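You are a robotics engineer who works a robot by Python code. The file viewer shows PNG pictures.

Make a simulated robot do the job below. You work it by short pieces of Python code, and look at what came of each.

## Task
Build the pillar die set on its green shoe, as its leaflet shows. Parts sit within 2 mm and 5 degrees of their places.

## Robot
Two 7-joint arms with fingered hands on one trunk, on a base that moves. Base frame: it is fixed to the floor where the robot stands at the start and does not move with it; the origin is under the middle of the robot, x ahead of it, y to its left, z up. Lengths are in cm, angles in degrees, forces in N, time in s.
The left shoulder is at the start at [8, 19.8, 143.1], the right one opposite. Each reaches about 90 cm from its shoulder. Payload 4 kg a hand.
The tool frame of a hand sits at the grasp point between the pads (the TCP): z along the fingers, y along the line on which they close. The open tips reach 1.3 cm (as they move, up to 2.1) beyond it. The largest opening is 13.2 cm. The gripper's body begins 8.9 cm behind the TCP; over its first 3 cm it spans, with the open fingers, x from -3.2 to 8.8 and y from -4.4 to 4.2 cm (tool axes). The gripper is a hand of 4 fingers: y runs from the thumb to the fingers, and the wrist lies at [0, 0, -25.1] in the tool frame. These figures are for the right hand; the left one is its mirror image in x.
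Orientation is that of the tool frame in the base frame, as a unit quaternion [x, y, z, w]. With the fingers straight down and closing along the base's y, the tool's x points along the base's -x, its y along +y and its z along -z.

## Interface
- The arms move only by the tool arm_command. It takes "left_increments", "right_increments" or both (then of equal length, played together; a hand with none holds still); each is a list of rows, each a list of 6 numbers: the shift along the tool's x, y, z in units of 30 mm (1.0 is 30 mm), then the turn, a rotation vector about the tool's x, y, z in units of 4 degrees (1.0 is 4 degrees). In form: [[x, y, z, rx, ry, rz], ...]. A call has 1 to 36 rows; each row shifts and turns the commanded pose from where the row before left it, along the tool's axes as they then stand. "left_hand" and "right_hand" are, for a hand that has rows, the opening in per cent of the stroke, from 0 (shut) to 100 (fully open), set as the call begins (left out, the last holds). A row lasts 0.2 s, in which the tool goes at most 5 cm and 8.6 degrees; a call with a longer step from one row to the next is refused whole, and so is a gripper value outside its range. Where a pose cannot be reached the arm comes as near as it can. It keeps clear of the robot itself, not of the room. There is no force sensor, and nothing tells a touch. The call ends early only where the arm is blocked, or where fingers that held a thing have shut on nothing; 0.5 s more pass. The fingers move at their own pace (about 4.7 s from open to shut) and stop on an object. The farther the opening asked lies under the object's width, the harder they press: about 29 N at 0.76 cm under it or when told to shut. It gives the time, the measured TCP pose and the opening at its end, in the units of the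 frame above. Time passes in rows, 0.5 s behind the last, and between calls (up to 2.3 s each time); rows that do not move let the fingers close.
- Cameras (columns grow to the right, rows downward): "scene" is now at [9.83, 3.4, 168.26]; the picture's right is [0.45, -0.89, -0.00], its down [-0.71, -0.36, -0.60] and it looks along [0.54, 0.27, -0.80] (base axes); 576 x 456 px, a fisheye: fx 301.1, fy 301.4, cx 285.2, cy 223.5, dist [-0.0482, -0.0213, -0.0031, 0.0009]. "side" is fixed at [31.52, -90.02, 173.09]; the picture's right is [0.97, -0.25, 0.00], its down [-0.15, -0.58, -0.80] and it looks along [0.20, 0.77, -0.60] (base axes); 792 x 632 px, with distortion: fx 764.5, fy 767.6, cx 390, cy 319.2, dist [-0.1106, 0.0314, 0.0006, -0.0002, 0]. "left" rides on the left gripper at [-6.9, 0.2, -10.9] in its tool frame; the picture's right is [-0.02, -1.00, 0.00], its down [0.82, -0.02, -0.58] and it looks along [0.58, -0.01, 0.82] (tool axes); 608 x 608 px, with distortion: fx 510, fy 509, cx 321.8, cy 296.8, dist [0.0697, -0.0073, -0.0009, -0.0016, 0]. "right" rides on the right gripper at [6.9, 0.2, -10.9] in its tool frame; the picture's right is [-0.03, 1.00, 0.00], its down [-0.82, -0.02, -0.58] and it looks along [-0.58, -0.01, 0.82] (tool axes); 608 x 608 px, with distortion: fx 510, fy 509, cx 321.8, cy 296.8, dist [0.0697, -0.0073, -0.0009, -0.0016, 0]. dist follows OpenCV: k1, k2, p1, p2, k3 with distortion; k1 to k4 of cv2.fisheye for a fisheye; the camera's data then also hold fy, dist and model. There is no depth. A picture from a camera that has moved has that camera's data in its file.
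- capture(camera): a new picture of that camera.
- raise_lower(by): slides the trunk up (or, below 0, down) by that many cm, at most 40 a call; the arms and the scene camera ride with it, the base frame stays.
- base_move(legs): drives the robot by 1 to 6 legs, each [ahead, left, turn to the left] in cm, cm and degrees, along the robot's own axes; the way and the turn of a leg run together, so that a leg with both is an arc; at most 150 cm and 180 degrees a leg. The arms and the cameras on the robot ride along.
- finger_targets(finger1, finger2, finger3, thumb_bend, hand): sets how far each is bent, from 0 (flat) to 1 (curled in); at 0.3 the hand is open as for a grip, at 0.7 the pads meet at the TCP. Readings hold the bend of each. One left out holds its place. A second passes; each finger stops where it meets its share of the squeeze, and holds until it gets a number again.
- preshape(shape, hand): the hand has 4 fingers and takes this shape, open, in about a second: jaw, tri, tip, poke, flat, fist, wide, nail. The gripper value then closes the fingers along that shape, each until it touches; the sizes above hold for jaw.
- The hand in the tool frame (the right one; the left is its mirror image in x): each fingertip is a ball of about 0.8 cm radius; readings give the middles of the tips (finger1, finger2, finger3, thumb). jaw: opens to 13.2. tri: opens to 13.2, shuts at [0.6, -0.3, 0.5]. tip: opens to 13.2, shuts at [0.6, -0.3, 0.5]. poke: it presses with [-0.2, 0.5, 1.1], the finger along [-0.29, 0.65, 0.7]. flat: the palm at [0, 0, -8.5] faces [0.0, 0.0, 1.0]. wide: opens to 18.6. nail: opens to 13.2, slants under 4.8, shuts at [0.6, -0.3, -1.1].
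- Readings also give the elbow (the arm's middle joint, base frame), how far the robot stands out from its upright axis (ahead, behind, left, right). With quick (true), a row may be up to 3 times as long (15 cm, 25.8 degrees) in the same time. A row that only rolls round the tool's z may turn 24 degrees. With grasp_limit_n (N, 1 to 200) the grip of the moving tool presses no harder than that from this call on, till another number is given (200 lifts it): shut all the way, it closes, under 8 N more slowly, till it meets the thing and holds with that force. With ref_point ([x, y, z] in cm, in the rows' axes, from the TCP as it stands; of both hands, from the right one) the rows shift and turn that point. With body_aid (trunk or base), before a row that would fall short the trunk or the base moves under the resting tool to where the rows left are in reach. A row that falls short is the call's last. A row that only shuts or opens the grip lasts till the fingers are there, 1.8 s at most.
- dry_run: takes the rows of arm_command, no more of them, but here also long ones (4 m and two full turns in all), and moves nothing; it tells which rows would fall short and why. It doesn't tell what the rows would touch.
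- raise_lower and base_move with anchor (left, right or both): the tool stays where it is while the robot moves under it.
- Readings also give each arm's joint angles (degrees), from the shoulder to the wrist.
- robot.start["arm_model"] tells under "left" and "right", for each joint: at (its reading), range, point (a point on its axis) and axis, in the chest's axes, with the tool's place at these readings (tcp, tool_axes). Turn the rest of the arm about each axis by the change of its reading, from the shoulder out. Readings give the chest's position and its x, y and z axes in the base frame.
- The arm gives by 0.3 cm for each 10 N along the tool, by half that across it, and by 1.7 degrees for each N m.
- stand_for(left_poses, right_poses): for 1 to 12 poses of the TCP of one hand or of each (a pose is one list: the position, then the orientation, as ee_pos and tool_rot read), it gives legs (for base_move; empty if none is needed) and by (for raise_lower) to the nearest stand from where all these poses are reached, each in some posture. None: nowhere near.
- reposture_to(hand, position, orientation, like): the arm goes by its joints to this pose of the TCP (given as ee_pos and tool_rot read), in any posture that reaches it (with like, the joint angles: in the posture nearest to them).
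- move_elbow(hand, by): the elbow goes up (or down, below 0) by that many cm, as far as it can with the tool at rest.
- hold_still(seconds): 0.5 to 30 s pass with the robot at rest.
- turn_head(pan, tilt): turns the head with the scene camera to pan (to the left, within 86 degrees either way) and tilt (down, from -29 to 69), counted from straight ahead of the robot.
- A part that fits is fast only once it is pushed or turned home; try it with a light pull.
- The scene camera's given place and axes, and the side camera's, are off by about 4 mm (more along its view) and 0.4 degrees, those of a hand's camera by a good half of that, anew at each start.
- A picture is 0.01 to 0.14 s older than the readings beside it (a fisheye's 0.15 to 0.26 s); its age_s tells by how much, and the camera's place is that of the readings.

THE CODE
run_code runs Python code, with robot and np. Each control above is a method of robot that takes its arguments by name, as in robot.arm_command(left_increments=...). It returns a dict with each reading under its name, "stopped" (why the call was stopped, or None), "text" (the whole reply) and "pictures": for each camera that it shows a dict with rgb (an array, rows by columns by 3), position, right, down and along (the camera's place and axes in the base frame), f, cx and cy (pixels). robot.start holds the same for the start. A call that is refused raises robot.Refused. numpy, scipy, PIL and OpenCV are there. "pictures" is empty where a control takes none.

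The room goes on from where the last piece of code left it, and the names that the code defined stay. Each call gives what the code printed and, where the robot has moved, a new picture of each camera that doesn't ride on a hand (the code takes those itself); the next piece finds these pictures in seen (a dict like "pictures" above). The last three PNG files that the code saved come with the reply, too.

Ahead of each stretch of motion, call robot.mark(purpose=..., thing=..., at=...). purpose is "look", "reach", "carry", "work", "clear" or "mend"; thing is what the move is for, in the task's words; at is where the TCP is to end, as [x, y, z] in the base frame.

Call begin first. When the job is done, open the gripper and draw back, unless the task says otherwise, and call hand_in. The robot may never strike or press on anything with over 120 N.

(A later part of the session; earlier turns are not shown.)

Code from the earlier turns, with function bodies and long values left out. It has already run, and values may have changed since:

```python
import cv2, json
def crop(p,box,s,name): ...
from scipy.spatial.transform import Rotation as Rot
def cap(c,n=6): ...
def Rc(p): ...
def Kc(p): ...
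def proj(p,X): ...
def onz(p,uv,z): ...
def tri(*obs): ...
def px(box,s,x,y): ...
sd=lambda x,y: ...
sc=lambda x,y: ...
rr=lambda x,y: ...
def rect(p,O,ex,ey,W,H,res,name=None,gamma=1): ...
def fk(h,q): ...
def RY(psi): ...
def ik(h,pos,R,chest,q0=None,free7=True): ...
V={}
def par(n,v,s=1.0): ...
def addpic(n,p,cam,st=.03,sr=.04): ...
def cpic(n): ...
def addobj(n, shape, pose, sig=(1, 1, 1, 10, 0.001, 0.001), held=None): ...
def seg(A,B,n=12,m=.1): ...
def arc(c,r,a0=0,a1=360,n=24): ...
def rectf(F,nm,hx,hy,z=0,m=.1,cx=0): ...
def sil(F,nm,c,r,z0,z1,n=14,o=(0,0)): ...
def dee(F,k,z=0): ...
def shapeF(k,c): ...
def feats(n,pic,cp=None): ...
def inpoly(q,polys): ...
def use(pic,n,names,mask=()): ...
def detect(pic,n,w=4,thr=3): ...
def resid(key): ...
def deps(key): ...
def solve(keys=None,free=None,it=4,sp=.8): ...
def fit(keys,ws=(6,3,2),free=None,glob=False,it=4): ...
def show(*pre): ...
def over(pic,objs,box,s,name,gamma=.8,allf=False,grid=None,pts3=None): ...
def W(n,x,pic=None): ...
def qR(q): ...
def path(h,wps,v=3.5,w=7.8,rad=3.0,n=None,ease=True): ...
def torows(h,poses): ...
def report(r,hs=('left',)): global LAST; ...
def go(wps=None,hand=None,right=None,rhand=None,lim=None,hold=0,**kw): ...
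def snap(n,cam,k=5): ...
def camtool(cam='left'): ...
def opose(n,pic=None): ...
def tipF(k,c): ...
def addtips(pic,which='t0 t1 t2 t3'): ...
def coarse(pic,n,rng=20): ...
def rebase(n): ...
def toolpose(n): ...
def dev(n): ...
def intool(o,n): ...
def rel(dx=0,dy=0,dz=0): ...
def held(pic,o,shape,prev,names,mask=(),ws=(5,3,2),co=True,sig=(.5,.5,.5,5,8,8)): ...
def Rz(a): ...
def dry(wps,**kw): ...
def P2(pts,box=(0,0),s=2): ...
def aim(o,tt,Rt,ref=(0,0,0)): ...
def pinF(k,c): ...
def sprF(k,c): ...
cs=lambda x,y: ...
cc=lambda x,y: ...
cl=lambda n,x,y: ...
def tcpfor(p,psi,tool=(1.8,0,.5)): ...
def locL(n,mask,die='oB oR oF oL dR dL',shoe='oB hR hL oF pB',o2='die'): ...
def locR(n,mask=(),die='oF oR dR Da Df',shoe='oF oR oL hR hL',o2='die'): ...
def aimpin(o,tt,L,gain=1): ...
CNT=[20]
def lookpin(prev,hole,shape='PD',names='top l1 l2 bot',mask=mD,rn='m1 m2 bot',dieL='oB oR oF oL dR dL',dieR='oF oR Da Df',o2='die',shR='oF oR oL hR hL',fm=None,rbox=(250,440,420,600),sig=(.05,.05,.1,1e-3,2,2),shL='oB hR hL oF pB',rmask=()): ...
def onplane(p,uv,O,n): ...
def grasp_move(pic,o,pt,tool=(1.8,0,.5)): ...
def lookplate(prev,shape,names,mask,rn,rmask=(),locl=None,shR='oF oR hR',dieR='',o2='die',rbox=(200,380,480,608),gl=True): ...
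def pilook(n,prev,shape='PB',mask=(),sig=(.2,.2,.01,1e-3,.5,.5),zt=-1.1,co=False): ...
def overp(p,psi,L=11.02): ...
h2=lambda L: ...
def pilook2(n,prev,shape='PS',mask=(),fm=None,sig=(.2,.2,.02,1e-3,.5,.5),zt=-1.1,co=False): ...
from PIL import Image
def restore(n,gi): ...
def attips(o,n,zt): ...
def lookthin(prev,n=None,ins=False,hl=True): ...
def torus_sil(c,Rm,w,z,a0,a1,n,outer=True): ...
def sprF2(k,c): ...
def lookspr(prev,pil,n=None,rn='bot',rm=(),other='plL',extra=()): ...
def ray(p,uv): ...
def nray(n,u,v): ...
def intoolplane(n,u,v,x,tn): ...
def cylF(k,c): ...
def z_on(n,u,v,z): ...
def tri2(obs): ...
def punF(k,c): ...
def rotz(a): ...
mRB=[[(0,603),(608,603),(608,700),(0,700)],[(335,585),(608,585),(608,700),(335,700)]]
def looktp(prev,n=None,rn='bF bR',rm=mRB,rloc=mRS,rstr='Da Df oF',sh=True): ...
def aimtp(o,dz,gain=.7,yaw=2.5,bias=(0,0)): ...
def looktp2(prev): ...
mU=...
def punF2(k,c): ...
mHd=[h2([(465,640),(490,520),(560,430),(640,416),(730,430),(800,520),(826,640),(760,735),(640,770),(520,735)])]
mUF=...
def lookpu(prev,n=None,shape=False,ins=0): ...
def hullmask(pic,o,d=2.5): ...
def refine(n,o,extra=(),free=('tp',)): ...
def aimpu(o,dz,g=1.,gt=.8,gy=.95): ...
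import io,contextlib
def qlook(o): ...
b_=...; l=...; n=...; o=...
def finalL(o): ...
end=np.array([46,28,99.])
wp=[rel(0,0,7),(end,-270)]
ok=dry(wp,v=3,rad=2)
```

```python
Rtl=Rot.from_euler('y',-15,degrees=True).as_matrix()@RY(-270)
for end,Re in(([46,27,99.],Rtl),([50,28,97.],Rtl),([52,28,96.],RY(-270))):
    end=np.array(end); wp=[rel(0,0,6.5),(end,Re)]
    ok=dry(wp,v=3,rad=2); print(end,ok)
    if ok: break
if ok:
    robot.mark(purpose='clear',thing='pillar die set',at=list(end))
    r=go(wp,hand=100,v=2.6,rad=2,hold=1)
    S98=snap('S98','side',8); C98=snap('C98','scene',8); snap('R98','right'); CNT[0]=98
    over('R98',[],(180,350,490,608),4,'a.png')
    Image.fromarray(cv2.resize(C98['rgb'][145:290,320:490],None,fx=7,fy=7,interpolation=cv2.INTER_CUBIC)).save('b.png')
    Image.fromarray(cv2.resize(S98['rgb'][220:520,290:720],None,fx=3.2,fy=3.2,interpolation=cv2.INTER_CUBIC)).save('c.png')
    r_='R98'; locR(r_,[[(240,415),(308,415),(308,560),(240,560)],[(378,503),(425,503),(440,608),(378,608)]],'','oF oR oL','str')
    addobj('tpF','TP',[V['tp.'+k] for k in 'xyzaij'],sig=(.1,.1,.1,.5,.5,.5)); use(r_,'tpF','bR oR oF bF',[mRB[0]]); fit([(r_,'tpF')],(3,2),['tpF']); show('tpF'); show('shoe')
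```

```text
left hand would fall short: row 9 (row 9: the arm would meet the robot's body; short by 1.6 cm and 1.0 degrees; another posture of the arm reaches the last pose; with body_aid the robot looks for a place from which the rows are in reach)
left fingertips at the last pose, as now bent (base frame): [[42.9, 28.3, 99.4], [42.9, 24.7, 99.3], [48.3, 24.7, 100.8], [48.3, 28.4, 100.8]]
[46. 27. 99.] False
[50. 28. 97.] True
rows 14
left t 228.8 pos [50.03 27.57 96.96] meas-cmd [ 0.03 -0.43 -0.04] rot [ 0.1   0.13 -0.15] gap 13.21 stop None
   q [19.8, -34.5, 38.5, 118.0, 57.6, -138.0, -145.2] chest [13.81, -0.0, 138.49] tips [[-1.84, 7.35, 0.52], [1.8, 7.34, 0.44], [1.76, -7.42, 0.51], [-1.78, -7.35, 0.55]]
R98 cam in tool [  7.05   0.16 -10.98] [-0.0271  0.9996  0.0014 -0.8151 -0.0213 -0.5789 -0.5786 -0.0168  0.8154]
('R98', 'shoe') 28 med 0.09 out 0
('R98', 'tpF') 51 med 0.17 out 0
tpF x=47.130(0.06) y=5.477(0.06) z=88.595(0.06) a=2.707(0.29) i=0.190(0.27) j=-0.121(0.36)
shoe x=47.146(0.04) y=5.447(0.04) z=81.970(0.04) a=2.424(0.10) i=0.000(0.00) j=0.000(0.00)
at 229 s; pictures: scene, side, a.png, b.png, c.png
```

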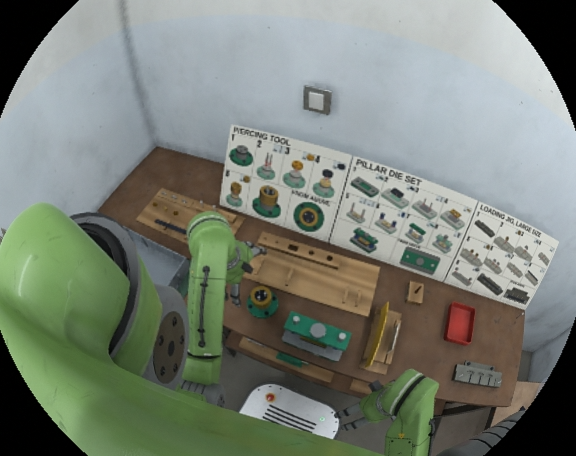

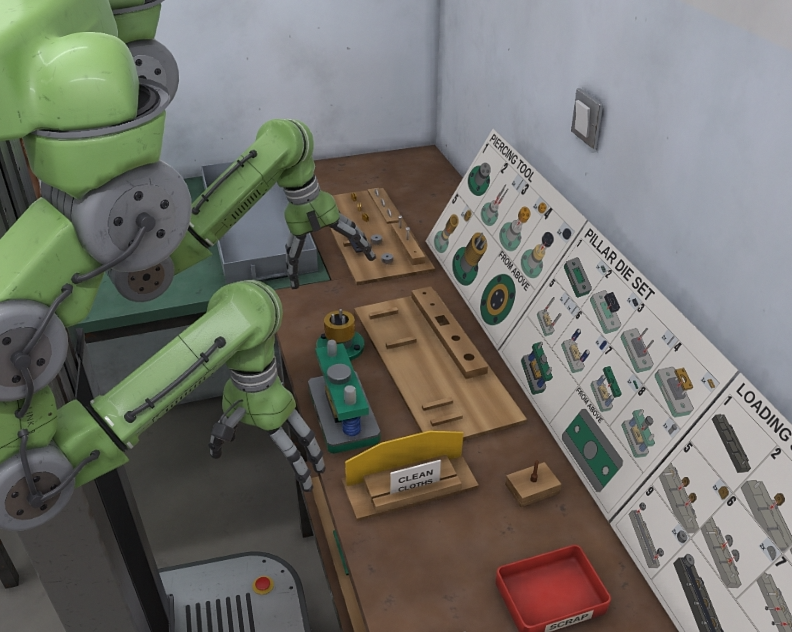

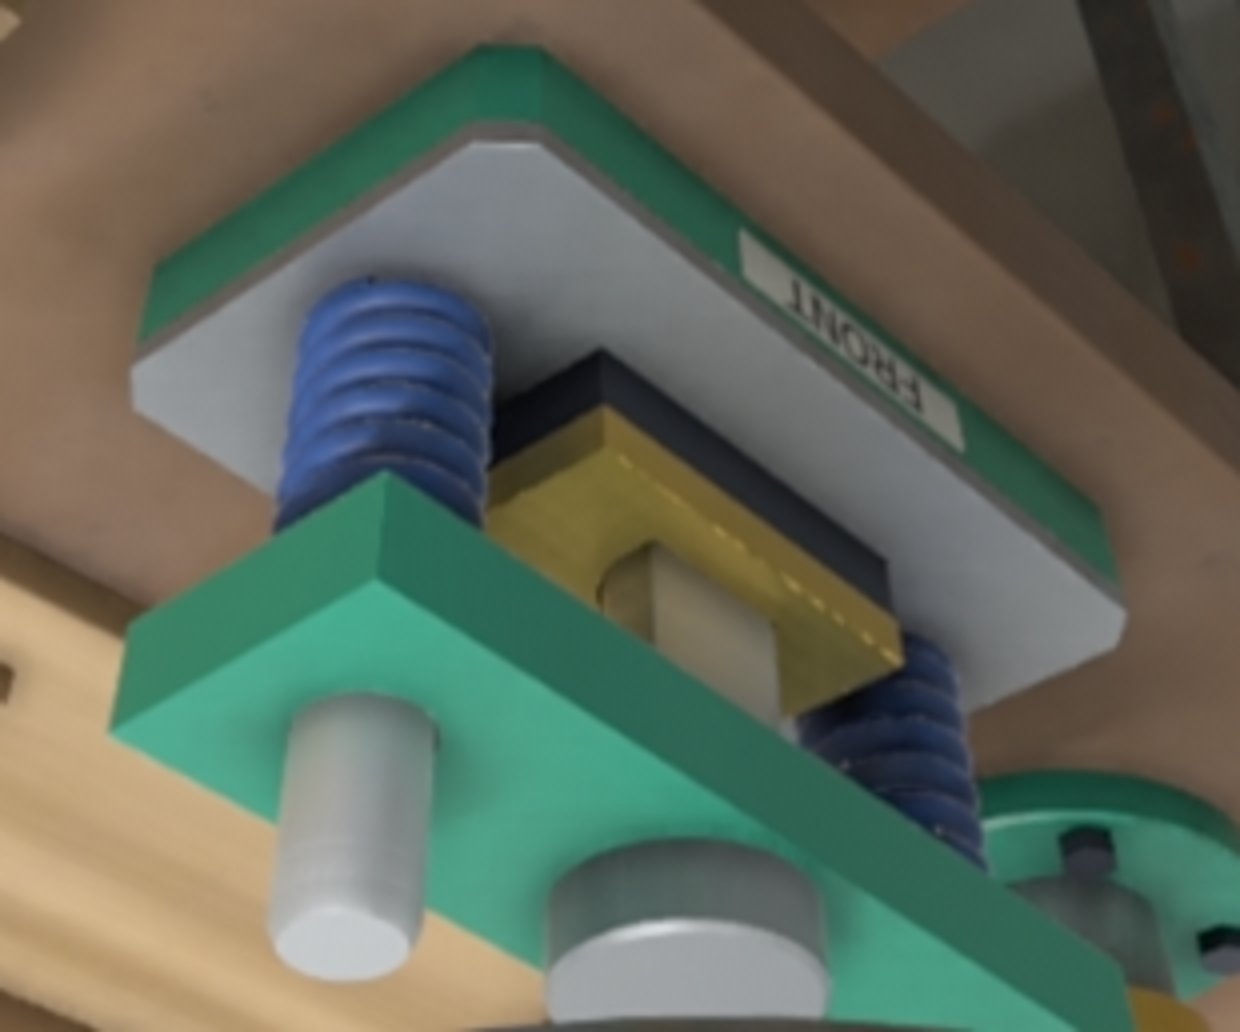

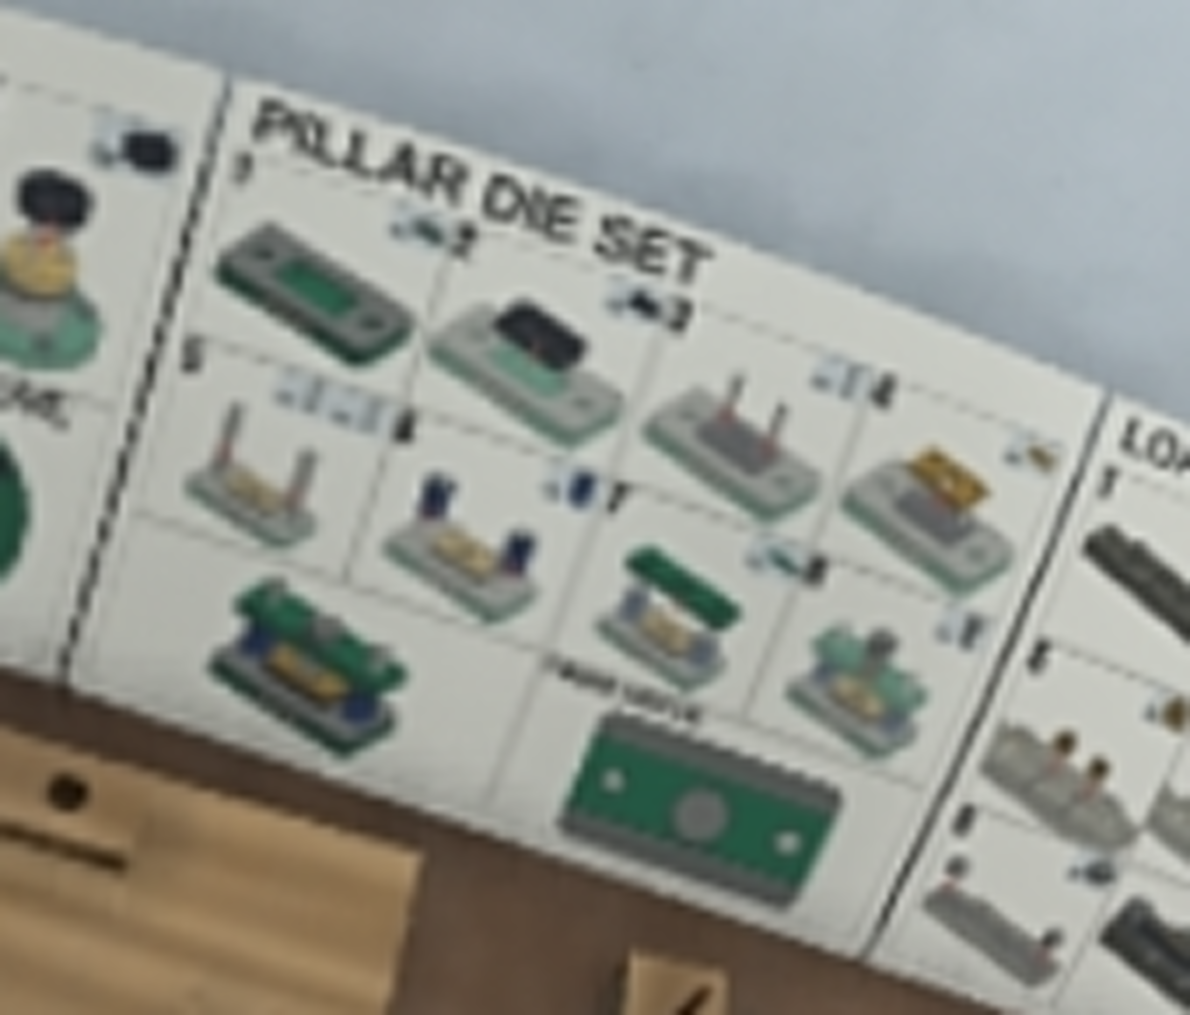

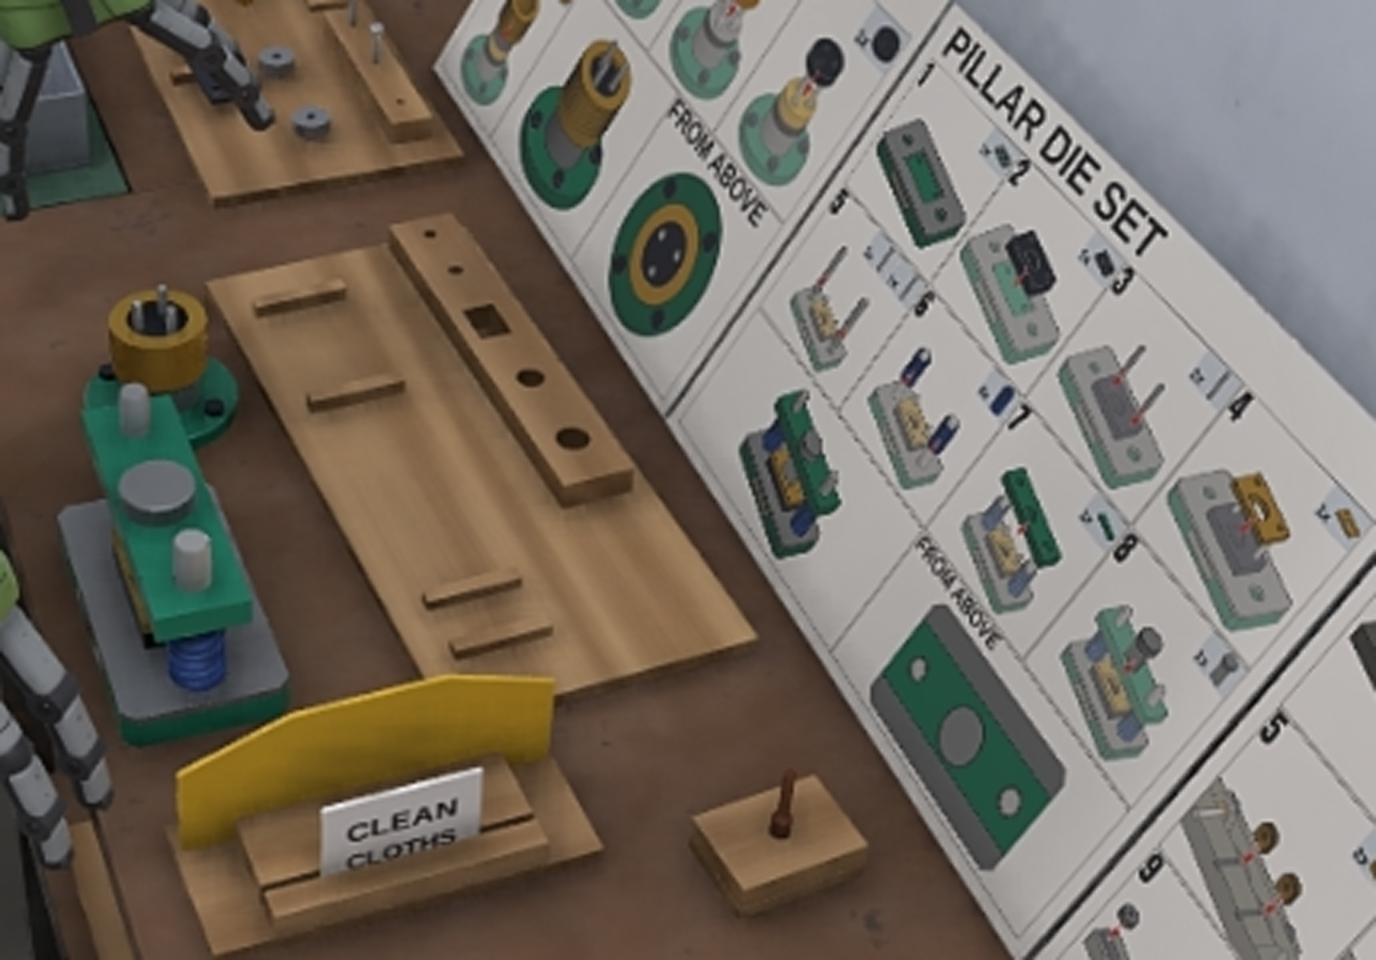

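Request:
hand_in()

```text
Handed in.
```

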